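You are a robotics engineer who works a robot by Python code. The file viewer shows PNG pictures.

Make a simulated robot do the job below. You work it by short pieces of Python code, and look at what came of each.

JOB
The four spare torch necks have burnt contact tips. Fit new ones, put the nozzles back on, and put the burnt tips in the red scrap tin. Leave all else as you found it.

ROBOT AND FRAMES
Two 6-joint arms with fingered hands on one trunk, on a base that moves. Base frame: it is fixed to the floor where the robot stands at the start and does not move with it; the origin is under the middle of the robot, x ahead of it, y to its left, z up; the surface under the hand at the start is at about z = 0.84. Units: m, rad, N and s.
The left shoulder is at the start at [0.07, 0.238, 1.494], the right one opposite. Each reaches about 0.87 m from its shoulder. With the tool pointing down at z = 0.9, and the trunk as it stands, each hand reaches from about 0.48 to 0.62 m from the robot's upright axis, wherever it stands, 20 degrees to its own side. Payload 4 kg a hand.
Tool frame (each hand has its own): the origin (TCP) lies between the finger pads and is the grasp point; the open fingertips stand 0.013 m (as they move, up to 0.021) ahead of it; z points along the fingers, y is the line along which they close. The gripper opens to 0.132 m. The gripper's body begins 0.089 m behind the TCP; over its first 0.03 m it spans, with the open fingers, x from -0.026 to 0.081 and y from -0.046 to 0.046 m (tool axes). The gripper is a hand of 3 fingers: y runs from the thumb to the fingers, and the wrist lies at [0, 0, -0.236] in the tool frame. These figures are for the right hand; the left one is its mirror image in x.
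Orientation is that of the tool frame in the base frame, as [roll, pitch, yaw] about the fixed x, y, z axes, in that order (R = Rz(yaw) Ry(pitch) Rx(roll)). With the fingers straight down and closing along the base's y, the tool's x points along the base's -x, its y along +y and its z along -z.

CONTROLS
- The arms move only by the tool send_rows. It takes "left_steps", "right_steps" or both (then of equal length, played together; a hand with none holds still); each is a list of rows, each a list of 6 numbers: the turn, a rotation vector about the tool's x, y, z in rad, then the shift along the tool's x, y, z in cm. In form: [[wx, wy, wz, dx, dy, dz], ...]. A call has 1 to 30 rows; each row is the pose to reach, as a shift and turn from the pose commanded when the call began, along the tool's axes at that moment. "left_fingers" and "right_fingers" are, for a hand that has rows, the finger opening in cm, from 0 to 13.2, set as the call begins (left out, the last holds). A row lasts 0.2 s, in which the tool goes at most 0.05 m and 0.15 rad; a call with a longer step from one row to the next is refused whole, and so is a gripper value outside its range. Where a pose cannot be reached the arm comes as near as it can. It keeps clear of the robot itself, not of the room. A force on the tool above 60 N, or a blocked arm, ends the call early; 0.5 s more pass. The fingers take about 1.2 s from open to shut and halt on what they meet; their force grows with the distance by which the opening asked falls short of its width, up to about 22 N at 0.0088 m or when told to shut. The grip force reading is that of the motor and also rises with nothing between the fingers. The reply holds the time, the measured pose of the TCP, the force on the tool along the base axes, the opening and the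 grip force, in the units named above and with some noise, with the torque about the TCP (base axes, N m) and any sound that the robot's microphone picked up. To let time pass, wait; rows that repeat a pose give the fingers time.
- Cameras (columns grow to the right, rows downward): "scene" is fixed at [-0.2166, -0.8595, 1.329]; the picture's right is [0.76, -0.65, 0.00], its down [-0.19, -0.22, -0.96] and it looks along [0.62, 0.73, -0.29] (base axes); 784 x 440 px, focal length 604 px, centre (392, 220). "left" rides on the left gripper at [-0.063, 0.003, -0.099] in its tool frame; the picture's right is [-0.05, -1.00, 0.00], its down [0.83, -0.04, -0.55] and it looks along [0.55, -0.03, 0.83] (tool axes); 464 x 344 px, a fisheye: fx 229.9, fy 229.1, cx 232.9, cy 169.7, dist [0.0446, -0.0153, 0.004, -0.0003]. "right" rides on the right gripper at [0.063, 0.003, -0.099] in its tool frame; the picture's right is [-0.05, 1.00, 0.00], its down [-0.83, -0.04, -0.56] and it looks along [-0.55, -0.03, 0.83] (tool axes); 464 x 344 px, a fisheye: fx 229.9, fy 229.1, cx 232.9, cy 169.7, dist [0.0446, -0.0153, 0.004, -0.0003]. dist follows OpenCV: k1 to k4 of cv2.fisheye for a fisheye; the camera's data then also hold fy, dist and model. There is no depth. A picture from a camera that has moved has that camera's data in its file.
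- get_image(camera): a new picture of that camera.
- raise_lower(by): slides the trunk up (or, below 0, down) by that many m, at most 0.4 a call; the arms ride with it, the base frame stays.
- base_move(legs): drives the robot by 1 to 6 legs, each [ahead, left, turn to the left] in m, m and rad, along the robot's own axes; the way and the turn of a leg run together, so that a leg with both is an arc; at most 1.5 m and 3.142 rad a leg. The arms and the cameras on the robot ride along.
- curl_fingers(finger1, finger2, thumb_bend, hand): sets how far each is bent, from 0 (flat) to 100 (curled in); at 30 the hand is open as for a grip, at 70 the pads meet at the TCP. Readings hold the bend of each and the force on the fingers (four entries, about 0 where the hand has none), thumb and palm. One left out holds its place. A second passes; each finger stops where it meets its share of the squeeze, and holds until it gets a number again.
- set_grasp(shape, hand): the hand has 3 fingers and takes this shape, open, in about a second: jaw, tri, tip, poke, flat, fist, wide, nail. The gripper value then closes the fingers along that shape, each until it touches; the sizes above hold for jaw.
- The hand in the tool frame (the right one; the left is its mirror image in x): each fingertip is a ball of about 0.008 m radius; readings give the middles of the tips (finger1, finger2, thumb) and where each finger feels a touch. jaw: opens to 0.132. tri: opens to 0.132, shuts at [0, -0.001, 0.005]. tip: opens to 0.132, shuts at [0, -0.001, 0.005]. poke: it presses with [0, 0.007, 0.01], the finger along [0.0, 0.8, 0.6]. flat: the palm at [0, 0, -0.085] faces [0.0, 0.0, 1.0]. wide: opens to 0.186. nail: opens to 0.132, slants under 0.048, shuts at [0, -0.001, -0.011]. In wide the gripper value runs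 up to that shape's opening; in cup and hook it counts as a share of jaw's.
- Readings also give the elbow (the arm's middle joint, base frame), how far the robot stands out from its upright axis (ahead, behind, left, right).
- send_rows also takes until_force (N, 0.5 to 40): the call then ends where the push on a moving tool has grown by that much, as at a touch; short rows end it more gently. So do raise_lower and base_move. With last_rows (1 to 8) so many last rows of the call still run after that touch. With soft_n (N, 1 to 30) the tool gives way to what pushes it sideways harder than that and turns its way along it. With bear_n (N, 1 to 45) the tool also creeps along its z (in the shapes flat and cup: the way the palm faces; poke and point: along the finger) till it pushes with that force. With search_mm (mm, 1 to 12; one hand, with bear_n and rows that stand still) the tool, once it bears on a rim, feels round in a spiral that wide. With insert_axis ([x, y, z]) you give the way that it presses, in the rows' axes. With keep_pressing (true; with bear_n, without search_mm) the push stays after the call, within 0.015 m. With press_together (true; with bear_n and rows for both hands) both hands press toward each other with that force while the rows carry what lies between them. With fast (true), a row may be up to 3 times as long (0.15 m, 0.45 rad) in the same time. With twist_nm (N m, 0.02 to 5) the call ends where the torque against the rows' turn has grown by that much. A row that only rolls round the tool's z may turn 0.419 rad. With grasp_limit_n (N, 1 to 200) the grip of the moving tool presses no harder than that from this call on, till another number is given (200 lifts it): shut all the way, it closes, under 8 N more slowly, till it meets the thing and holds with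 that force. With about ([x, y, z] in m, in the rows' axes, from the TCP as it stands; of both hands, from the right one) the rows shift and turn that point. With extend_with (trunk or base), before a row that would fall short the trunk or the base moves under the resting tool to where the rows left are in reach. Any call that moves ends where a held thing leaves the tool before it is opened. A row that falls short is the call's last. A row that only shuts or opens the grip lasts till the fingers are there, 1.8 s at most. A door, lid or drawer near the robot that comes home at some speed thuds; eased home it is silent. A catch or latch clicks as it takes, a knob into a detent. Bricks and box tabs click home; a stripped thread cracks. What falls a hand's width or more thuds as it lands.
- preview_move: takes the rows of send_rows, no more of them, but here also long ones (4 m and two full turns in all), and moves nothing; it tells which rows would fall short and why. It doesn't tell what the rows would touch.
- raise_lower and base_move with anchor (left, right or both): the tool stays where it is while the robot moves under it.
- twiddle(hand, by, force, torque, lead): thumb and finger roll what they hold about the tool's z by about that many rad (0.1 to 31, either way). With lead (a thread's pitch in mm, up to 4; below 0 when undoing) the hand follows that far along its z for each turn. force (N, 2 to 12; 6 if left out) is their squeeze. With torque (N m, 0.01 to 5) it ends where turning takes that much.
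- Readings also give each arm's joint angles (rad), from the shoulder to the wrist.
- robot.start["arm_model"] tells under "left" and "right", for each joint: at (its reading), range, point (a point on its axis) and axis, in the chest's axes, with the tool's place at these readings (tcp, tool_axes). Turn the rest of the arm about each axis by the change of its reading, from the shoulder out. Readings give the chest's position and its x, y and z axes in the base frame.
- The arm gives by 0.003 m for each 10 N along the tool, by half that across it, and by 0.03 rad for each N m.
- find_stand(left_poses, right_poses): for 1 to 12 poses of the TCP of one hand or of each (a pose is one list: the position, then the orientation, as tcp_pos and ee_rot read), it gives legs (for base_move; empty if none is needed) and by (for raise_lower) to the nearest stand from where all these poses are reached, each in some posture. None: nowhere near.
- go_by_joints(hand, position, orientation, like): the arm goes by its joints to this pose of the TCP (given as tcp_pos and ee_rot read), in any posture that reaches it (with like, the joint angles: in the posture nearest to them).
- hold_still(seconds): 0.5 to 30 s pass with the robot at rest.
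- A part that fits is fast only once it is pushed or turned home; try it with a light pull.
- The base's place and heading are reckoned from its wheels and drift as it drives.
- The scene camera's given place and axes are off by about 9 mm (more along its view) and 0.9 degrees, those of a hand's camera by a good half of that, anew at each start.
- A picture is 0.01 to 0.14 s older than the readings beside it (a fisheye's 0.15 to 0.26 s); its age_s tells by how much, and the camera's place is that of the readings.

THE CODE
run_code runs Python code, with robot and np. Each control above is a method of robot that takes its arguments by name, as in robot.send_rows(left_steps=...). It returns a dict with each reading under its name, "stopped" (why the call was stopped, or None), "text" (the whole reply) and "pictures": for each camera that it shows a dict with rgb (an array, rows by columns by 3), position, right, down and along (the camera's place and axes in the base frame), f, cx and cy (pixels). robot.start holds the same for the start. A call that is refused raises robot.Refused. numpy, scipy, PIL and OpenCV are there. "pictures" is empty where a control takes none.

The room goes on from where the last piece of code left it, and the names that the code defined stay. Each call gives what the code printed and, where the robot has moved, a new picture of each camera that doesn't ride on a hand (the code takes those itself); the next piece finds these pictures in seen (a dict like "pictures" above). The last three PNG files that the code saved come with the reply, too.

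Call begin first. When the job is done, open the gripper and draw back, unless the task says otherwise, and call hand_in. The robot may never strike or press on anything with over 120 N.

Request:
begin()

```text
The code runs in /workdir/runs/start0.
time: 0.0
left_tcp_pos: [0.5276, 0.2989, 1.0748]
left_ee_rot: [3.14, -0.003, 3.142]
left_ft_force: [0.2, 0.4, -0.4]
left_ft_torque: [-0.01, -0.02, -0.04]
left_gripper_width: 0.1319
left_grip_force: 0.0
left_shape: jaw
left_bend: [30.0, 30.0, 30.0]
left_finger forces: [0.0, 0.1, 0.0, 0.0, 0.1, 0.0]
left_fingertips: [[-0.0122, 0.0745, 0.0055], [0.0116, 0.0735, 0.0049], [0.0003, -0.0756, 0.0041]]
left_joint angles: [0.405, 0.173, 0.0, 1.573, 0.173, -1.976, 1.571]
left_elbow: [0.2211, 0.2938, 1.2178]
right_tcp_pos: [0.5969, -0.1376, 1.144]
right_ee_rot: [-3.142, -0.002, 3.14]
right_ft_force: [-0.8, 1.2, 0.3]
right_ft_torque: [-0.02, 0.01, -0.02]
right_gripper_width: 0.132
right_grip_force: 0.1
right_shape: jaw
right_bend: [30.0, 30.0, 30.0]
right_finger forces: [0.0, 0.1, 0.0, 0.0, 0.1, 0.0]
right_fingertips: [[0.0115, 0.0738, 0.0049], [-0.0126, 0.0742, 0.0059], [0.0008, -0.075, 0.0042]]
right_joint angles: [0.71, -0.229, 0.0, 1.29, -0.19, -2.004, -1.501]
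right_elbow: [0.2977, -0.1649, 1.2773]
trunk travel left (down, up): [-0.94, 0.0]
robot x, y, heading: [0.0011, -0.0006, -0.001]
stands out: [0.639, 0.235, 0.381, 0.303]
chest position: [0.0044, 0.001, 1.4941]
chest axes: [[1.0, 0.0, -0.0031], [0.0, 1.0, -0.0006], [0.0031, 0.0006, 1.0]]
at 0 s; pictures: scene
```

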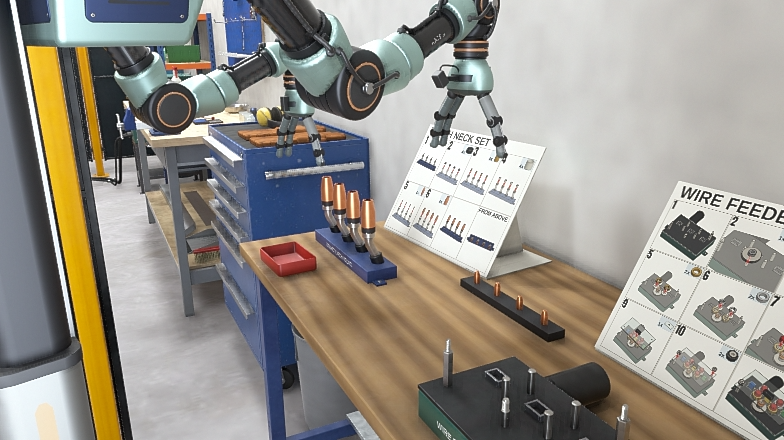

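```python
from PIL import Image
import cv2, json
def save(p,name,scale=1,crop=None):
    im=Image.fromarray(p['rgb'] if isinstance(p,dict) else p)
    if crop: im=im.crop(crop)
    if scale!=1: im=im.resize((int(im.width*scale),int(im.height*scale)),Image.LANCZOS)
    im.save(name)
print(robot.start.keys())
print(robot.start['arm_model'])
l=robot.get_image(camera='left'); r=robot.get_image(camera='right'); s=robot.get_image(camera='scene')
print(l.keys()); print({k:v for k,v in l['pictures']['left'].items() if k!='rgb'})
save(l['pictures']['left'],'l.png',2); save(r['pictures']['right'],'r.png',2); save(s['pictures']['scene'],'s.png',3,(230,110,600,360))
```

```text
dict_keys(['stopped', 'text', 'time', 'left_tcp_pos', 'left_ee_rot', 'left_ft_force', 'left_ft_torque', 'left_gripper_width', 'left_grip_force', 'left_shape', 'left_bend', 'left_finger forces', 'left_fingertips', 'left_joint angles', 'left_elbow', 'right_tcp_pos', 'right_ee_rot', 'right_ft_force', 'right_ft_torque', 'right_gripper_width', 'right_grip_force', 'right_shape', 'right_bend', 'right_finger forces', 'right_fingertips', 'right_joint angles', 'right_elbow', 'trunk travel left (down, up)', 'robot x, y, heading', 'stands out', 'chest position', 'chest axes', 'pictures', 'arm_model'])
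{'left': {'at': [0.40439, 0.17191, 0.0, 1.57289, 0.17226, -1.97519, 1.57115], 'range': [[-1.15192, 2.96706], [-0.40143, 2.56563], [0.0, 0.0], [0.03491, 2.51327], [-2.86234, 2.86234], [-2.00713, 2.00713], [-3.00197, 3.00197]], 'point': [[0.0654, 0.167, 0.0007], [0.0654, 0.2368, 0.0008], [0.103, 0.2533, -0.0862], [0.218, 0.2919, -0.2773], [0.3224, 0.2969, -0.2642], [0.5192, 0.2968, -0.1788], [0.5194, 0.2968, -0.2338]], 'axis': [[0.0, -1.0, -0.0006], [0.9182, -0.0002, 0.3962], [0.0, 0.0, 0.0], [0.0678, -0.9852, -0.1577], [-0.9174, 0.0006, -0.3981], [-0.0004, -1.0, -0.0005], [-0.0051, -0.0005, 1.0]], 'slides': [False, False, False, False, False, False, False], 'tcp': [0.5204, 0.2969, -0.4151], 'tool_axes': [[-1.0, 0.0001, -0.0051], [0.0001, 1.0, 0.0005], [0.0051, 0.0005, -1.0]]}, 'right': {'at': [0.71, -0.22864, 0.0, 1.28927, -0.19059, -2.00346, -1.50046], 'range': [[-1.15192, 2.96706], [-0.40143, 2.56563], [0.0, 0.0], [0.03491, 2.51327], [-2.86234, 2.86234], [-2.00713, 2.00713], [-3.00197, 3.00197]], 'point': [[0.0654, -0.1687, 0.0005], [0.0654, -0.2385, 0.0005], [0.1267, -0.2167, -0.0703], [0.2923, -0.1658, -0.216], [0.3955, -0.1529, -0.1998], [0.5894, -0.1394, -0.1089], [0.5896, -0.1394, -0.1639]], 'axis': [[0.0, -1.0, -0.0006], [-0.7563, 0.0004, -0.6542], [0.0, 0.0, 0.0], [0.1482, -0.9739, -0.1719], [0.9036, 0.0627, 0.4238], [0.0694, -0.9976, -0.0003], [0.0049, 0.0007, -1.0]], 'slides': [False, False, False, False, False, False, False], 'tcp': [0.5905, -0.1393, -0.3453], 'tool_axes': [[-1.0, 0.0009, -0.0049], [0.0009, 1.0, 0.0007], [0.0049, 0.0007, -1.0]]}}
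dict_keys(['stopped', 'text', 'taken', 'pictures'])
{'position': array([0.5906, 0.3033, 1.1745]), 'right': array([ 5.220e-02, -9.987e-01,  2.000e-04]), 'down': array([-0.8299, -0.0433,  0.5561]), 'along': array([-0.5553, -0.0292, -0.8311]), 'f': 229.9, 'cx': 232.9, 'cy': 169.7, 'fy': 229.1, 'dist': array([ 0.0446, -0.0153,  0.004 , -0.0003]), 'model': 'fisheye', 'age_s': 0.163}
at 0 s; pictures: l.png, r.png, s.png
```

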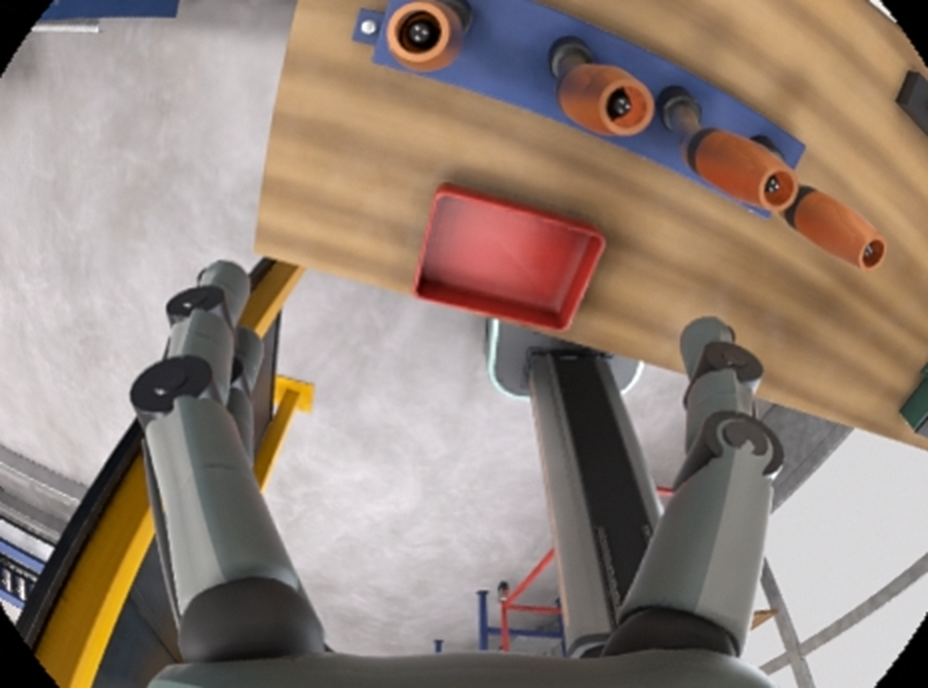

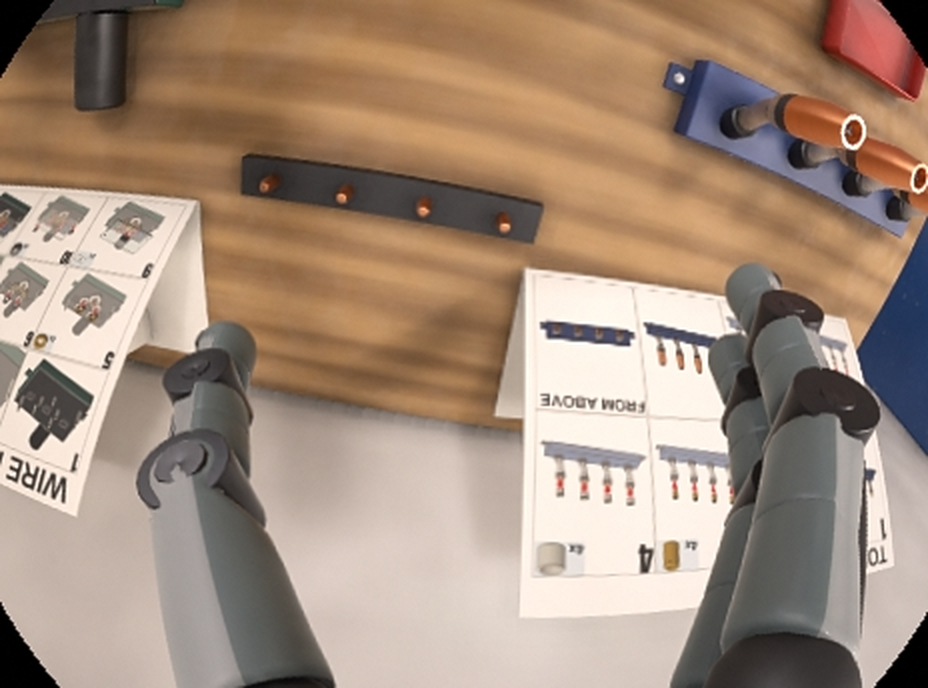

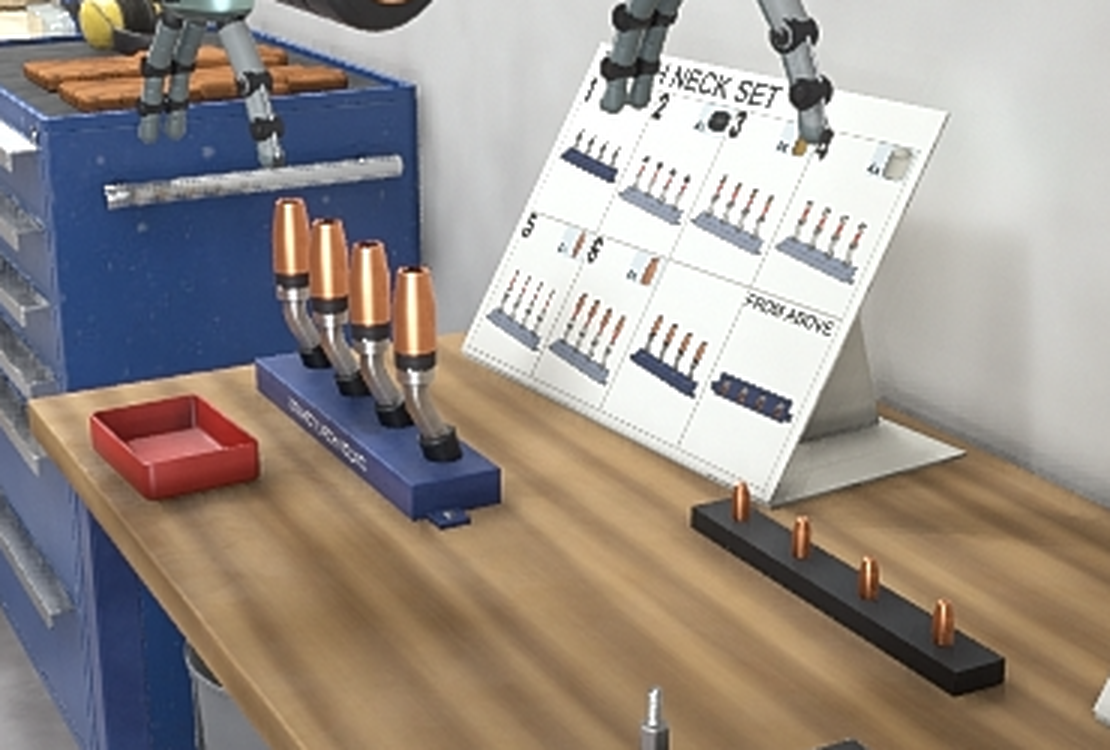

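```python
import time
from scipy.spatial.transform import Rotation as Rot
def ray(p,u,v):
    if p.get('model')=='fisheye':
        x=(u-p['cx'])/p['f']; y=(v-p['cy'])/p['fy']; td=np.hypot(x,y); th=td; k=p['dist']
        for _ in range(20):
            f=th*(1+k[0]*th**2+k[1]*th**4+k[2]*th**6+k[3]*th**8)-td
            df=1+3*k[0]*th**2+5*k[1]*th**4+7*k[2]*th**6+9*k[3]*th**8
            th-=f/df
        s=np.sin(th)/td if td>1e-9 else 1
        d=np.array([x*s,y*s,np.cos(th)])
    else:
        d=np.array([(u-p['cx'])/p['f'],(v-p['cy'])/p['f'],1]); d/=np.linalg.norm(d)
    w=d[0]*np.array(p['right'])+d[1]*np.array(p['down'])+d[2]*np.array(p['along'])
    return np.array(p['position']),w/np.linalg.norm(w)
def proj(p,X):
    D=np.array(X,float)-np.array(p['position'])
    c=np.stack([D@np.array(p['right']),D@np.array(p['down']),D@np.array(p['along'])],-1)
    if p.get('model')=='fisheye':
        r=np.hypot(c[...,0],c[...,1]); th=np.arctan2(r,c[...,2]); k=p['dist']
        td=th*(1+k[0]*th**2+k[1]*th**4+k[2]*th**6+k[3]*th**8)
        r=np.maximum(r,1e-12)
        return np.stack([p['cx']+p['f']*td*c[...,0]/r,p['cy']+p['fy']*td*c[...,1]/r],-1)
    return np.stack([p['cx']+p['f']*c[...,0]/c[...,2],p['cy']+p['f']*c[...,1]/c[...,2]],-1)
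def onz(p,u,v,z):
    o,d=ray(p,u,v); return o+d*(z-o[2])/d[2]
def tri(obs):
    A=np.zeros((3,3));b=np.zeros(3);rs=[]
    for p,u,v in obs:
        o,d=ray(p,u,v);M=np.eye(3)-np.outer(d,d);A+=M;b+=M@o;rs.append((o,M))
    X=np.linalg.solve(A,b)
    return X,[float(np.linalg.norm(M@(X-o))) for o,M in rs]
np.set_printoptions(precision=4,suppress=True)
L0=l['pictures']['left'];R0=r['pictures']['right'];S0=s['pictures']['scene']
def sc(x,y): return (230+x/3,110+y/3)
for nm,a,b in [('n0',(421,32),(289,201)),('n1',(622,103),(328,222)),('n2',(775,187),(368,243)),('n3',(871,253),(412,269))]:
    print(nm,tri([(L0,a[0]/2,a[1]/2),(S0,*sc(*b))]))
print(tri([(L0,871/2,253/2),(R0,853/2,131/2),(S0,*sc(412,269))]))
print(tri([(L0,775/2,187/2),(R0,918/2,178/2),(S0,*sc(368,243))]))
for a,b in [((504,225),(741,485)),((423,209),(801,519)),((343,196),(868,559)),((266,186),(944,601))]:
    print('tip',tri([(R0,a[0]/2,a[1]/2),(S0,*sc(*b))]))
for a in [(443,185),(604,236),(568,328),(416,293)]: print('tin',onz(L0,a[0]/2,a[1]/2,0.865))
print('table',onz(L0,256/2,250/2,.84),onz(L0,900/2,440/2,.84),onz(L0,297/2,0,.84))
print('card',onz(R0,526/2,268/2,.84),onz(R0,850/2,320/2,.84),onz(R0,200/2,200/2,.84))
```

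```text
n0 (array([0.5949, 0.3238, 1.0052]), [0.008509115730391767, 0.008509115730391804])
n1 (array([0.5778, 0.2502, 1.0048]), [0.0063367574907646365, 0.006336757490764541])
n2 (array([0.5581, 0.1754, 1.006 ]), [0.004840416155300512, 0.004840416155300444])
n3 (array([0.5382, 0.0994, 1.0054]), [0.0041698142749845915, 0.004169814274984576])
(array([0.5444, 0.1027, 1.0056]), [0.0050010235612058555, 0.008175475834958633, 0.007557435653706255])
(array([0.5646, 0.1783, 1.0067]), [0.005010581291127922, 0.009278126839951233, 0.00893322060959237])
tip (array([ 0.662 , -0.1047,  0.8736]), [0.006479529142956369, 0.006479529142956555])
tip (array([ 0.644 , -0.1716,  0.8755]), [0.006067647908983238, 0.0060676479089831325])
tip (array([ 0.6276, -0.2375,  0.875 ]), [0.0055939591606100035, 0.005593959160610065])
tip (array([ 0.6112, -0.3041,  0.876 ]), [0.0048269143267853825, 0.00482691432678543])
tin [0.5095 0.3145 0.865 ]
tin [0.4801 0.1964 0.865 ]
tin [0.3992 0.2105 0.865 ]
tin [0.4245 0.3326 0.865 ]
table [0.4472 0.4696 0.84  ] [ 0.2126 -0.3972  0.84  ] [0.6395 0.4208 0.84  ]
card [ 0.7239 -0.0861  0.84  ] [0.799 0.35  0.84 ] [ 0.6259 -0.4004  0.84  ]
at 0 s; pictures: none, as the robot has not moved
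```

```python
from scipy.optimize import least_squares
AM=robot.start['arm_model']
CH=np.array(robot.start['chest position']);CA=np.array(robot.start['chest axes']).T
def fk(hand,q):
    m=AM[hand];Rm=np.eye(3);t=np.zeros(3)
    for i in range(7):
        a=np.array(m['axis'][i])
        if np.linalg.norm(a)<.5: continue
        a=a/np.linalg.norm(a);p=np.array(m['point'][i])
        Ri=Rot.from_rotvec(a*(q[i]-m['at'][i])).as_matrix()
        t=t+Rm@(p-Ri@p);Rm=Rm@Ri
    return Rm@np.array(m['tcp'])+t, Rm@np.array(m['tool_axes']).T
idx=[0,1,3,4,5,6]
def ik(hand,P,Rt,q0=None,dz=0):
    m=AM[hand];q0=np.array(m['at'] if q0 is None else q0,float)
    lo=np.array(m['range'])[idx,0];hi=np.array(m['range'])[idx,1]
    Pc=CA.T@(np.array(P)-CH-np.array([0,0,dz]));Rc=CA.T@Rt
    def f(x):
        q=np.zeros(7);q[idx]=x;p,Rm=fk(hand,q)
        return np.r_[p-Pc,0.2*Rot.from_matrix(Rm@Rc.T).as_rotvec()]
    so=least_squares(f,np.clip(q0[idx],lo+1e-3,hi-1e-3),bounds=(lo,hi),xtol=1e-6,ftol=1e-6,max_nfev=40)
    q=np.zeros(7);q[idx]=so.x
    return q,np.linalg.norm(so.fun)
def Rdown(yaw=0): return Rot.from_euler('z',yaw).as_matrix()@np.diag([-1.,1,-1])
print(CA@fk('left',robot.start['left_joint angles'])[0]+CH)
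t0=time.time()
xs=np.arange(0.40,0.75,0.04)
for z in [0.85,0.9,0.98,1.08]:
    print('z',z,xs)
    for y in np.arange(-0.1,0.46,0.05):
        print('%5.2f'%y,' '.join('  o ' if ik('left',[x,y,z],Rdown(0))[1]<1e-3 else '  . ' for x in xs))
print(time.time()-t0)
```

```text
[0.5236 0.2981 1.0776]
z 0.85 [0.4  0.44 0.48 0.52 0.56 0.6  0.64 0.68 0.72]
-0.10   .    .    .    .    .    .    .    .    . 
-0.05   .    .    .    .    .    .    .    .    . 
 0.00   .    .    .    .    .    .    .    .    . 
 0.05   .    o    o    o    .    .    .    .    . 
 0.10   o    o    o    o    .    .    .    .    . 
 0.15   o    o    o    o    .    .    .    .    . 
 0.20   o    o    o    o    o    .    .    .    . 
 0.25   o    o    o    o    o    .    .    .    . 
 0.30   o    o    o    o    .    .    .    .    . 
 0.35   o    o    o    o    .    .    .    .    . 
 0.40   o    o    o    o    .    .    .    .    . 
 0.45   o    o    o    .    .    .    .    .    . 
z 0.9 [0.4  0.44 0.48 0.52 0.56 0.6  0.64 0.68 0.72]
-0.10   .    .    .    .    .    .    .    .    . 
-0.05   .    .    .    .    .    .    .    .    . 
 0.00   .    .    .    .    .    .    .    .    . 
 0.05   .    .    o    o    o    .    .    .    . 
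 0.10   o    o    o    o    o    .    .    .    . 
 0.15   o    o    o    o    o    .    .    .    . 
 0.20   o    o    o    o    o    .    .    .    . 
 0.25   o    o    o    o    o    o    .    .    . 
 0.30   o    o    o    o    o    .    .    .    . 
 0.35   o    o    o    o    o    .    .    .    . 
 0.40   o    o    o    o    o    .    .    .    . 
 0.45   o    o    o    o    .    .    .    .    . 
z 0.98 [0.4  0.44 0.48 0.52 0.56 0.6  0.64 0.68 0.72]
-0.10   .    .    .    .    .    .    .    .    . 
-0.05   .    .    .    .    .    .    .    .    . 
 0.00   .    .    .    .    .    .    .    .    . 
 0.05   .    .    .    .    o    o    .    .    . 
 0.10   .    .    o    o    o    o    .    .    . 
 0.15   o    o    o    o    o    o    .    .    . 
 0.20   o    o    o    o    o    o    o    .    . 
 0.25   o    o    o    o    o    o    o    .    . 
 0.30   o    o    o    o    o    o    o    .    . 
 0.35   o    o    o    o    o    o    .    .    . 
 0.40   o    o    o    o    o    o    .    .    . 
 0.45   o    o    o    o    o    o    .    .    . 
z 1.08 [0.4  0.44 0.48 0.52 0.56 0.6  0.64 0.68 0.72]
-0.10   .    .    .    .    .    .    .    .    . 
-0.05   .    .    .    .    .    .    .    .    . 
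 0.00   .    .    .    .    .    .    .    .    . 
 0.05   .    .    .    .    .    o    o    .    . 
 0.10   .    .    .    o    o    o    o    .    . 
 0.15   .    .    o    o    o    o    o    .    . 
 0.20   .    .    .    o    o    o    o    o    . 
 0.25   .    .    .    o    o    o    o    o    . 
 0.30   .    .    .    o    o    o    o    o    . 
 0.35   o    o    o    o    o    o    o    .    . 
 0.40   o    o    o    o    o    o    o    .    . 
 0.45   o    o    o    o    o    o    o    .    . 
25.856959581375122
at 0 s; pictures: none, as the robot has not moved
```

```python
st=robot.start
def upd(o):
    global st
    st=o
    if o.get('stopped'): print('STOPPED:',o['stopped'])
    return o
def pose(h,o=None):
    o=o or st
    return np.array(o[h+'_tcp_pos']),Rot.from_euler('xyz',o[h+'_ee_rot']).as_matrix()
def rows_to(h,P,Rt=None,vs=0.03,ws=0.12,hold=0,frm=None):
    p,Rm=frm or pose(h)
    d=Rm.T@(np.array(P)-p)
    w=np.zeros(3) if Rt is None else Rot.from_matrix(Rm.T@Rt).as_rotvec()
    n=max(1,int(np.ceil(max(np.linalg.norm(d)/vs,np.linalg.norm(w)/ws))))
    rows=[list(map(float,np.r_[w*(i+1)/n,100*d*(i+1)/n])) for i in range(n)]
    return rows+[rows[-1]]*hold
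def brief(h,o=None):
    o=o or st
    print(h,'t',o['time'],'pos',np.array(o[h+'_tcp_pos']),'rot',o[h+'_ee_rot'],'F',o[h+'_ft_force'],'T',o[h+'_ft_torque'],'w',o[h+'_gripper_width'],'gf',o[h+'_grip_force'],'q',o[h+'_joint angles'])
def extra(o):
    for ln in o['text'].split('\n'):
        if not ln.startswith(('left_','right_','time','trunk travel','robot x','stands out','chest ')): print('  >>',ln)
def send(h,rows,fingers=None,**kw):
    a={h+'_steps':rows}
    if fingers is not None: a[h+'_fingers']=fingers
    o=upd(robot.send_rows(**a,**kw)); extra(o); return o
def move(h,P,Rt=None,vs=0.03,ws=0.12,fingers=None,hold=0,**kw):
    rows=rows_to(h,P,Rt,vs,ws,hold)
    while len(rows)>30:
        o=send(h,rows[:28],fingers,**kw)
        if o['stopped']: return o
        rows=rows_to(h,P,Rt,vs,ws,hold)
    return send(h,rows,fingers,**kw)
def pic(c): return robot.get_image(camera=c)['pictures'][c]
print(robot.preview_move(left_steps=[[0,0,0,0,0,-3],[0,0,1.5,0,0,-3],[0,0,3.0,0,0,-3]])['text'])
print(robot.preview_move(left_steps=[[0,0,0,0,0,-3],[0,0,-1.5,0,0,-3],[0,0,-3.0,0,0,-3]])['text'])
for yaw in [0.5,1,-0.5,-1,-2]: print(yaw,ik('left',[.56,.25,1.08],Rdown(yaw)))
```

```text
left hand would fall short: row 1, 2, 3 (row 1: joint 5 at its end (1 is at the shoulder); short by 0.015 m and 0.0 rad; no clear posture reaches the last pose from here; it does with the base -0.071 m ahead and 0.071 to the left; it does with the tool turned by [0.209, -0.157, 0.0] rad about the base axes; with extend_with the robot looks for a place from which the rows are in reach)
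left fingertips at the last pose, as now bent (base frame): [[0.524, 0.223, 1.101], [0.548, 0.226, 1.101], [0.515, 0.372, 1.102]]
left hand would fall short: row 1, 2, 3 (row 1: joint 5 at its end (1 is at the shoulder); short by 0.015 m and 0.0 rad; no clear posture reaches the last pose from here; it does with the base -0.071 m ahead and 0.071 to the left; it does with the tool turned by [0.262, -0.035, 0.0] rad about the base axes; with extend_with the robot looks for a place from which the rows are in reach)
left fingertips at the last pose, as now bent (base frame): [[0.503, 0.226, 1.101], [0.527, 0.223, 1.101], [0.536, 0.372, 1.102]]
0.5 (array([ 0.5192,  0.0305,  0.    ,  1.4182,  0.0285, -1.9374,  2.0658]), np.float64(2.0445297420350457e-08))
1 (array([ 0.5193,  0.0304,  0.    ,  1.418 ,  0.0284, -1.9374,  2.5658]), np.float64(3.3397581513489195e-11))
-0.5 (array([ 0.5192,  0.0307,  0.    ,  1.4182,  0.0286, -1.9374,  1.0658]), np.float64(1.9501227485780846e-08))
-1 (array([ 0.5193,  0.0308,  0.    ,  1.4181,  0.0287, -1.9374,  0.5658]), np.float64(1.0484582307858165e-14))
-2 (array([ 0.5195,  0.0308,  0.    ,  1.4177,  0.0287, -1.9373, -0.4342]), np.float64(5.212192793748005e-11))
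at 0 s; pictures: scene
```

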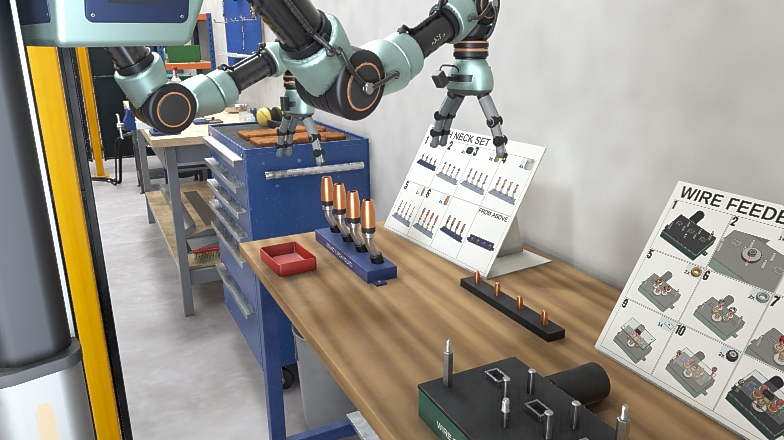

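```python
TY=-0.25
move('left',[0.57,0.25,1.08],Rdown(-1.7),ws=0.14)
move('left',[0.60,0.20,1.08],Rdown(-np.pi+TY),ws=0.14)
brief('left')
L1=pic('left');save(L1,'l.png',2.5)
```

```text
>> left joints allow a turn about the tool's z of: [2.793, -3.142]
  >> left joints allow a turn about the tool's z of: [1.222, -4.712]
left t 6.8 pos [0.5987 0.2003 1.0813] rot [-3.137, 0.002, -0.245] F [-0.1, -0.4, 0.5] T [-0.02, 0.04, 0.0] w 0.1319 gf 0.0 q [0.639, -0.084, 0.0, 1.23, -0.075, -1.868, -1.787]
at 7 s; pictures: scene, l.png
```

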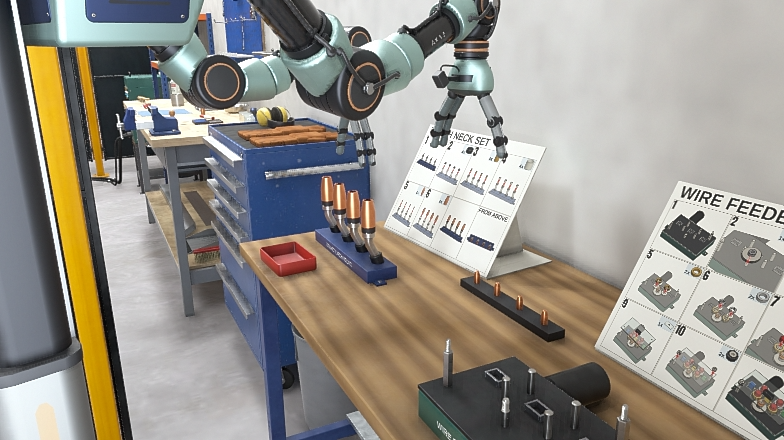

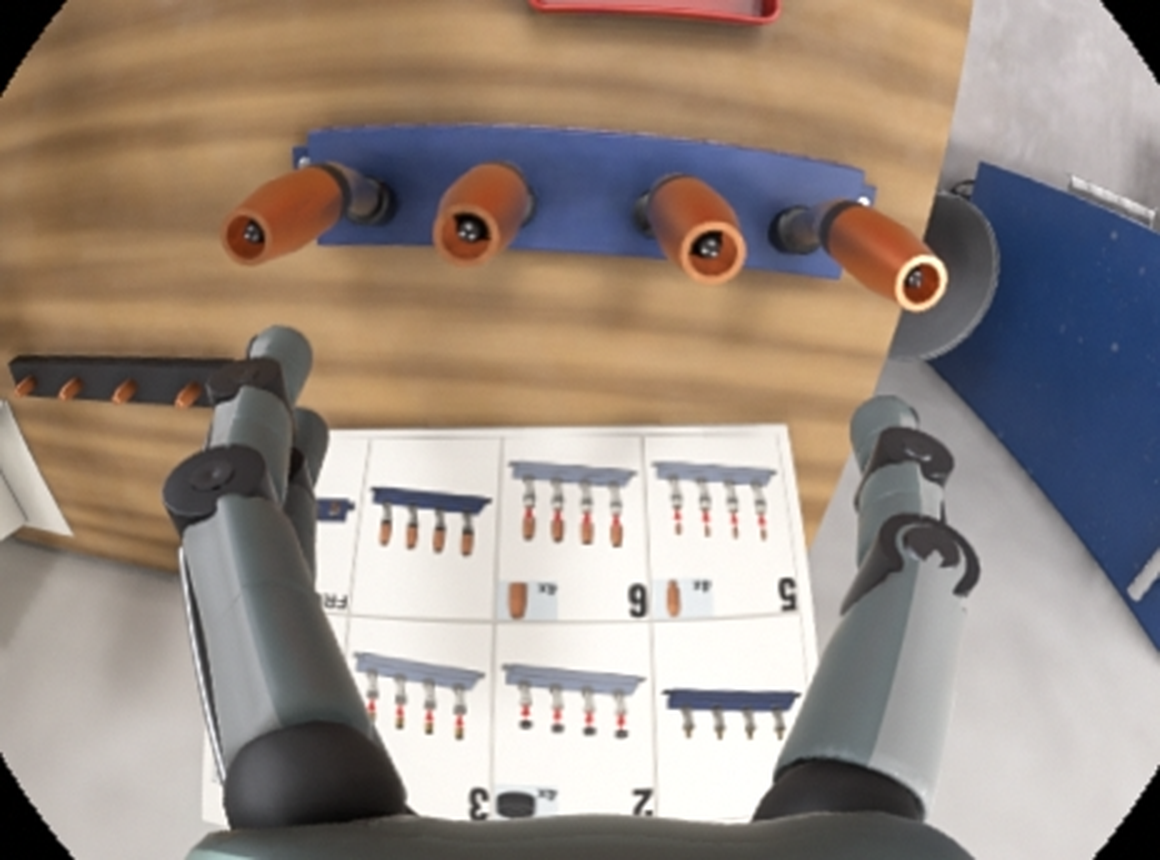

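```python
print('card top R',tri([(R0,520/2,616/2),(S0,*sc(948,112))]),'bot R',tri([(R0,526/2,268/2),(S0,*sc(768,502))]),'bot L',tri([(L1,787/2.5,425/2.5),(S0,*sc(462,350))]))
def Rtilt(yaw,tilt,az=TY):
    # lean the fingers toward azimuth az by tilt
    ax=np.array([np.sin(az),-np.cos(az),0]); return Rot.from_rotvec(ax*tilt).as_matrix()@Rdown(yaw)
Rt=Rtilt(-np.pi+TY,0.5);print(Rt[:,2])
print(robot.preview_move(left_steps=rows_to('left',[0.72,0.10,1.05],Rt))['text'])
```

```text
card top R (array([ 0.8492, -0.1119,  1.1113]), [0.005257890014978715, 0.005257890014978201]) bot R (array([ 0.7187, -0.0816,  0.8393]), [0.006767411631394404, 0.006767411631394496]) bot L (array([0.7742, 0.321 , 0.8483]), [0.010796919064528333, 0.010796919064528279])
[ 0.4645 -0.1186 -0.8776]
every row is in reach
left fingertips at the last pose, as now bent (base frame): [[0.694, 0.031, 1.041], [0.714, 0.025, 1.053], [0.74, 0.173, 1.048]]
at 7 s; pictures: scene
```

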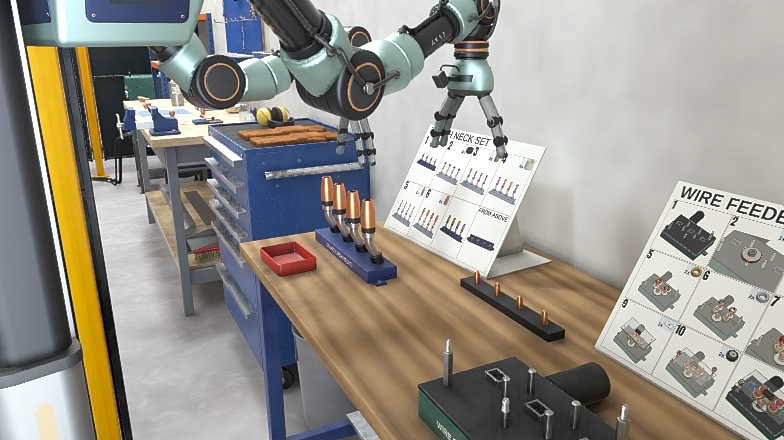

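```python
move('left',[0.73,0.12,1.06],Rt,ws=0.1);brief('left')
L2=pic('left');save(np.ascontiguousarray(L2['rgb'][::-1,::-1]),'l.png',3)
```

```text
>> left joints allow a turn about the tool's z of: [1.222, -4.712]
left t 8.5 pos [0.7324 0.1185 1.0614] rot [3.137, -0.501, -0.242] F [0.5, 0.2, -0.7] T [0.03, -0.01, -0.06] w 0.1319 gf 0.0 q [0.728, -0.169, 0.0, 0.908, -0.047, -1.143, -1.726]
at 8 s; pictures: scene, l.png
```

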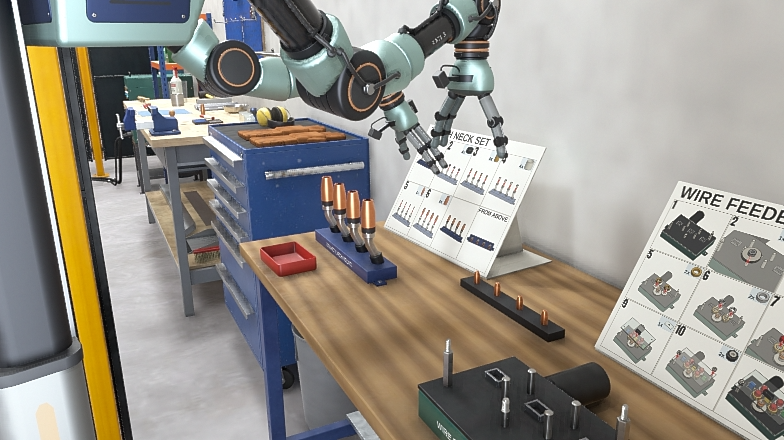

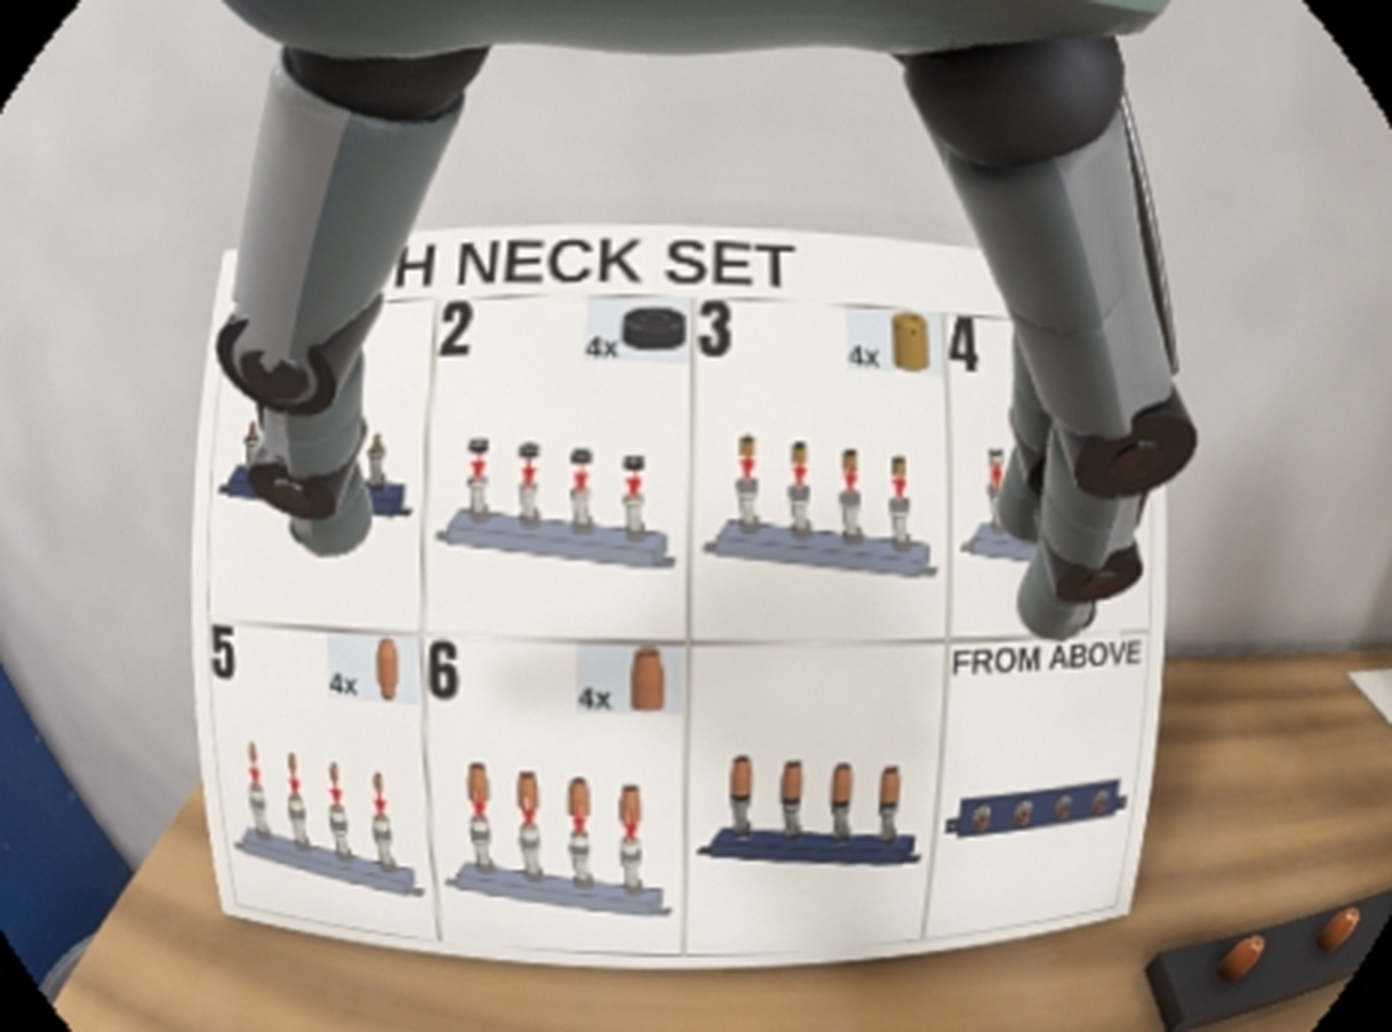

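```python
views={'left':[], 'right':[]}
def snap(h,settle=0.5):
    o=upd(robot.hold_still(seconds=settle))
    p=pic(h);p['tcp'],p['Rt']=pose(h);p['base']=np.array(o['robot x, y, heading']);return p
move('left',[0.60,0.20,1.07],Rdown(-np.pi+TY),ws=0.1)
plan=[([0.60,0.20,1.05],Rdown(-np.pi+TY)),([0.60,0.28,1.05],Rdown(-np.pi+TY-0.7)),([0.58,0.14,1.05],Rdown(-np.pi+TY)),([0.57,0.16,1.05],Rdown(-np.pi/2+TY)),([0.58,0.27,1.05],Rdown(-np.pi/2+TY)),
([0.56,0.26,1.05],Rdown(TY)),([0.54,0.15,1.05],Rdown(TY)),([0.56,0.20,1.05],Rdown(1.2)),([0.57,0.21,1.06],Rtilt(TY,0.45)),([0.57,0.21,1.06],Rtilt(-np.pi/2+TY,0.2)),([0.55,0.21,1.05],Rtilt(-np.pi+TY,0.45))]
for P,Rt in plan:
    move('left',P,Rt,ws=0.14);views['left'].append(snap('left'));print(views['left'][-1]['tcp'])
def sheet(ps,name,cols=3,scale=1):
    ims=[p['rgb'] if isinstance(p,dict) else p for p in ps]
    while len(ims)%cols: ims.append(np.zeros_like(ims[0]))
    save(np.vstack([np.hstack(ims[i:i+cols]) for i in range(0,len(ims),cols)]),name,scale)
sheet(views['left'],'v.png')
```

```text
>> left joints allow a turn about the tool's z of: [1.222, -4.712]
  >> left joints allow a turn about the tool's z of: [1.222, -4.712]
[0.6009 0.201  1.0499]
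  >> left joints allow a turn about the tool's z of: [0.349, -5.411]
[0.5983 0.2798 1.0515]
  >> left joints allow a turn about the tool's z of: [1.222, -4.712]
[0.5809 0.139  1.0507]
  >> left joints allow a turn about the tool's z of: [2.793, -3.142]
[0.5698 0.1609 1.0494]
  >> left joints allow a turn about the tool's z of: [2.618, -3.142]
[0.5819 0.27   1.0484]
  >> left joints allow a turn about the tool's z of: [4.189, -1.571]
[0.5588 0.2595 1.0491]
  >> left hand out of reach, approached as far as the arm can: row 4 (row 4: the arm would meet the robot's body; short by 0.011 m and 0.0 rad)
  >> left joints allow a turn about the tool's z of: [4.363, -1.571]
[0.5415 0.1614 1.0525]
  >> left joints allow a turn about the tool's z of: [5.76, -0.175]
[0.56   0.2    1.0483]
  >> left joints allow a turn about the tool's z of: [4.189, -1.571]
[0.5702 0.2093 1.0609]
  >> left joints allow a turn about the tool's z of: [2.618, -3.142]
[0.5705 0.2103 1.0593]
  >> left joints allow a turn about the tool's z of: [1.047, -4.712]
[0.5496 0.2099 1.0508]
at 38 s; pictures: scene, v.png
```

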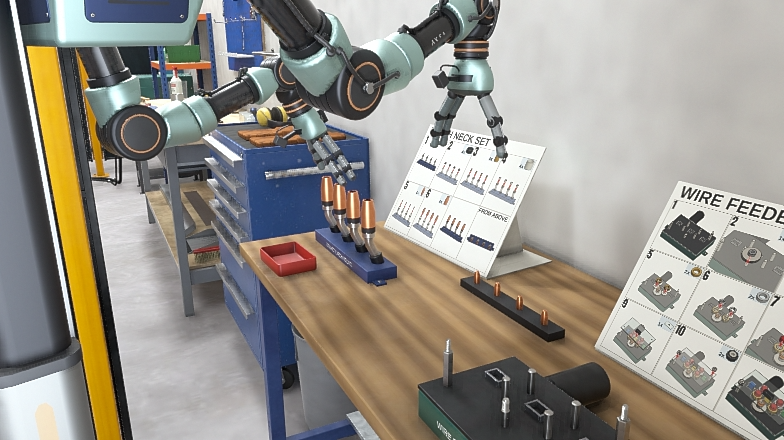

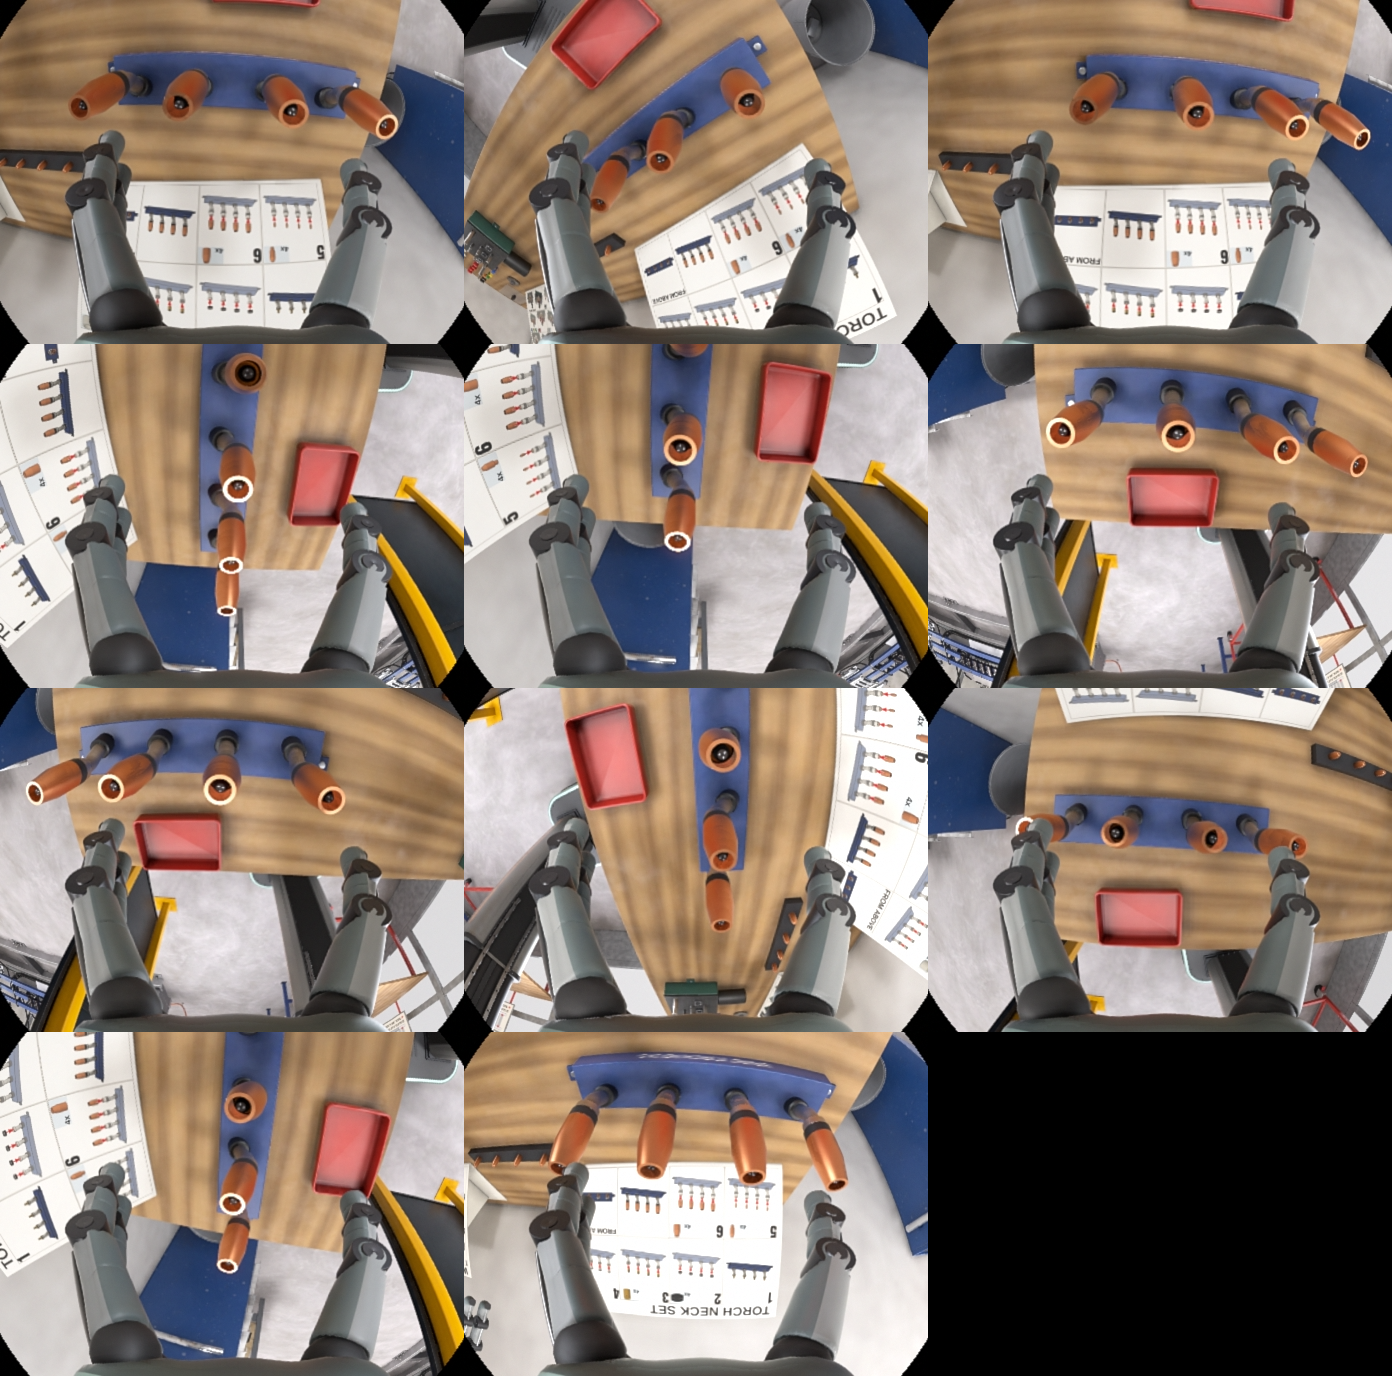

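```python
man={0:{3:(81,107),2:(178,105),1:(293,113),0:(387,125)},1:{0:(749,104),1:(659,159),2:(598,205)},2:{3:(1085,111),2:(1198,114),1:(1297,126),0:(1362,139)},
3:{3:(249,373),2:(237,487),1:(231,565),0:(226,610)},4:{1:(680,449),0:(678,541)},5:{0:(1061,432),1:(1178,436),2:(1285,449),3:(1356,466)},6:{0:(35,792),1:(111,788),2:(220,790),3:(331,799)},
7:{1:(722,754),2:(723,856),3:(720,924)},8:{1:(1115,833),2:(1211,839)},9:{2:(242,1108),1:(233,1203),0:(227,1265)},10:{2:(651,1171),1:(753,1176),0:(837,1184)}}
obsL=[(i,k,u-464*(i%3),v-344*(i//3)) for i,d in man.items() for k,(u,v) in d.items()]
def corr(p,c):
    q=dict(p);A=np.array([p['right'],p['down'],p['along']]).T
    U,_,Vt=np.linalg.svd(A);A=U@Vt
    q['position']=np.array(p['position'])+A@c[3:6]
    B=A@Rot.from_rotvec(c[:3]).as_matrix();q['right'],q['down'],q['along']=B.T
    return q
def BA(V,obs,X0,c0=np.zeros(6),pose_sig=None):
    n=len(X0);m=len(V)
    def f(x):
        c=x[:6];X=x[6:6+3*n].reshape(n,3);P=[corr(p,c) for p in V]
        r=[]
        if pose_sig:
            e=x[6+3*n:].reshape(m,6);P=[corr(p,e[i]*pose_sig) for i,p in enumerate(P)];r=[e.ravel()*0.4]
        return np.concatenate([proj(P[i],X[k])-(u,v) for i,k,u,v in obs]+[c[:3]/0.02,c[3:]/0.01]+r)
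    x0=np.r_[c0,np.array(X0).ravel()]
    if pose_sig: x0=np.r_[x0,np.zeros(6*m)]
    so=least_squares(f,x0,loss='soft_l1',x_scale='jac')
    r=so.fun[:2*len(obs)].reshape(-1,2)
    return so.x[:6],so.x[6:6+3*n].reshape(n,3),r
cL,N,res=BA(views['left'],obsL,[[.595,.32,1.005],[.578,.25,1.005],[.558,.175,1.005],[.54,.1,1.005]])
print(cL,N,np.sqrt((res**2).mean()));print(np.diff(N,axis=0),np.linalg.norm(np.diff(N,axis=0),axis=1))
def rect(p,C,half=0.02,res=0.0002,ex=np.array([1.,0,0]),ey=np.array([0,1.,0])):
    g=np.arange(-half,half+1e-9,res);A,B=np.meshgrid(g,-g)
    uv=proj(p,np.array(C)+A[...,None]*ex+B[...,None]*ey).astype(np.float32)
    return cv2.remap(p['rgb'],uv[...,0],uv[...,1],cv2.INTER_CUBIC)
ims=[]
for i,k,u,v in obsL:
    im=rect(corr(views['left'][i],cL),N[k],0.016).copy()
    cv2.drawMarker(im,(80,80),(0,255,0),cv2.MARKER_CROSS,10,1);cv2.putText(im,f'{i},{k}',(2,12),0,.45,(0,255,255));ims.append(im)
sheet(ims,'v.png',7)
```

```text
[-0.012   0.0071 -0.0103 -0.0024 -0.0053 -0.0109] [[0.6116 0.3233 1.0058]
 [0.5912 0.2461 1.0047]
 [0.5714 0.1687 1.0039]
 [0.5511 0.091  1.0048]] 1.1158238592838319
[[-0.0204 -0.0772 -0.0011]
 [-0.0198 -0.0774 -0.0009]
 [-0.0203 -0.0776  0.0009]] [0.0799 0.0799 0.0802]
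at 38 s; pictures: v.png
```

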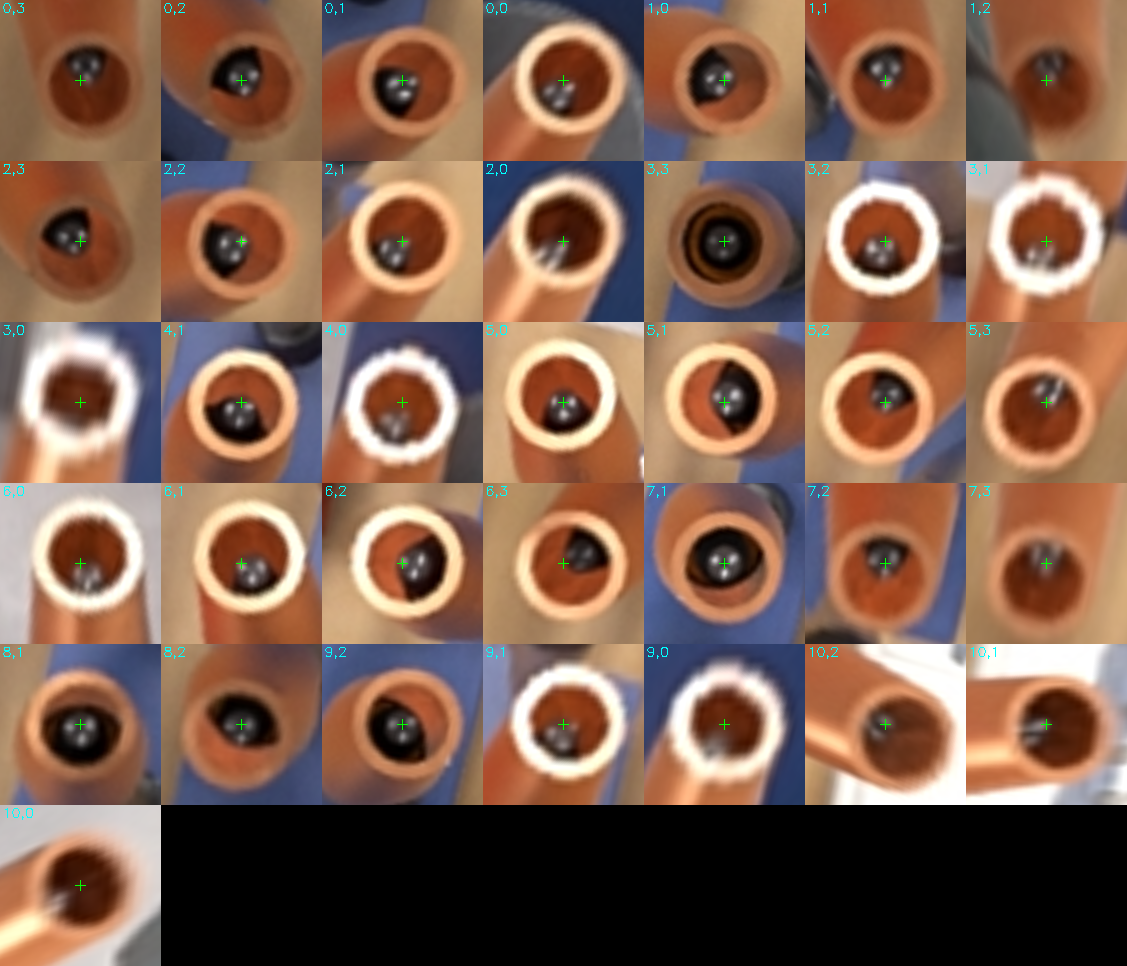

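```python
from scipy.ndimage import map_coordinates, gaussian_filter
def ringfit(p,C,radii,search=0.004,res=0.0002,signs=None):
    half=max(radii)+search+0.003
    im=rect(p,C,half,res).astype(float);g=gaussian_filter(np.sqrt(im.mean(2)+5),1.5)
    gy,gx=np.gradient(g);c0=(im.shape[0]-1)/2
    a=np.linspace(0,2*np.pi,72,endpoint=False);ca,sa=np.cos(a),np.sin(a)
    s=np.arange(-search/res,search/res+.1,0.5);DX,DY=np.meshgrid(s,s)
    tot=0
    for j,r in enumerate(radii):
        X=c0+DX[...,None]+r/res*ca;Y=c0+DY[...,None]+r/res*sa
        gr=map_coordinates(gx,[Y,X],order=1)*ca+map_coordinates(gy,[Y,X],order=1)*sa
        sg=signs[j] if signs else 0
        gr=np.abs(gr) if sg==0 else np.maximum(gr*sg,0)
        tot=tot+np.sqrt(gr).mean(-1)
    i=np.unravel_index(tot.argmax(),tot.shape)
    return np.array(C)+[DX[i]*res,-DY[i]*res,0],tot.max()
for r in [0.007,0.0075,0.008,0.0085]:
    print(r,np.mean([ringfit(corr(views['left'][i],cL),N[k],[r],signs=[1])[1] for i,k,u,v in obsL[::3]]))
for r in [0.010,0.0105,0.011,0.0115]:
    print(r,np.mean([ringfit(corr(views['left'][i],cL),N[k],[r],signs=[-1])[1] for i,k,u,v in obsL[::3]]))
for it in range(2):
    o2=[]
    for i,k,u,v in obsL:
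        p=corr(views['left'][i],cL);C,_=ringfit(p,N[k],[0.0078,0.0108],signs=[1,0]);o2.append((i,k,*proj(p,C)))
    cL,N,res=BA(views['left'],o2,N,cL)
    print(cL,'\n',N,np.sqrt((res**2).mean()))
obsL=o2
c2,N2,res2=BA(views['left'],o2,N,cL,pose_sig=np.array([.002]*3+[.0003]*3));print(c2,'\n',N2,np.sqrt((res2**2).mean()))
ims=[]
for i,k,u,v in obsL:
    im=rect(corr(views['left'][i],cL),N[k],0.016).copy()
    cv2.circle(im,(80,80),39,(0,255,0),1);cv2.putText(im,f'{i},{k}',(2,12),0,.45,(0,255,255));ims.append(im)
sheet(ims,'v.png',7)
```

```text
0.007 0.5816833337396197
0.0075 0.7576278942993299
0.008 0.795962298224998
0.0085 0.6668725813820727
0.01 0.2990576256667251
0.0105 0.410905551988554
0.011 0.49750504670468043
0.0115 0.458381560192441
[-0.0145  0.0037 -0.0077 -0.0018 -0.0058 -0.0113] 
 [[0.6121 0.3233 1.0066]
 [0.5918 0.2458 1.0062]
 [0.5713 0.1682 1.0062]
 [0.5506 0.0905 1.006 ]] 0.9215618568070703
[-0.0144  0.0037 -0.0078 -0.0018 -0.0057 -0.0113] 
 [[0.6122 0.3233 1.0066]
 [0.5918 0.2458 1.0062]
 [0.5713 0.1682 1.0062]
 [0.5506 0.0905 1.006 ]] 0.9054421665579537
Traceback (most recent call last):
  File "code10", line 29, in <module>
    c2,N2,res2=BA(views['left'],o2,N,cL,pose_sig=np.array([.002]*3+[.0003]*3));print(c2,'\n',N2,np.sqrt((res2**2).mean()))
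               ~~^^^^^^^^^^^^^^^^^^^^^^^^^^^^^^^^^^^^^^^^^^^^^^^^^^^^^^^^^^^^^
  File "code9", line 21, in BA
    if pose_sig: x0=np.r_[x0,np.zeros(6*m)]
       ^^^^^^^^
ValueError: The truth value of an array with more than one element is ambiguous. Use a.any() or a.all()
at 38 s; pictures: none, as the robot has not moved
```

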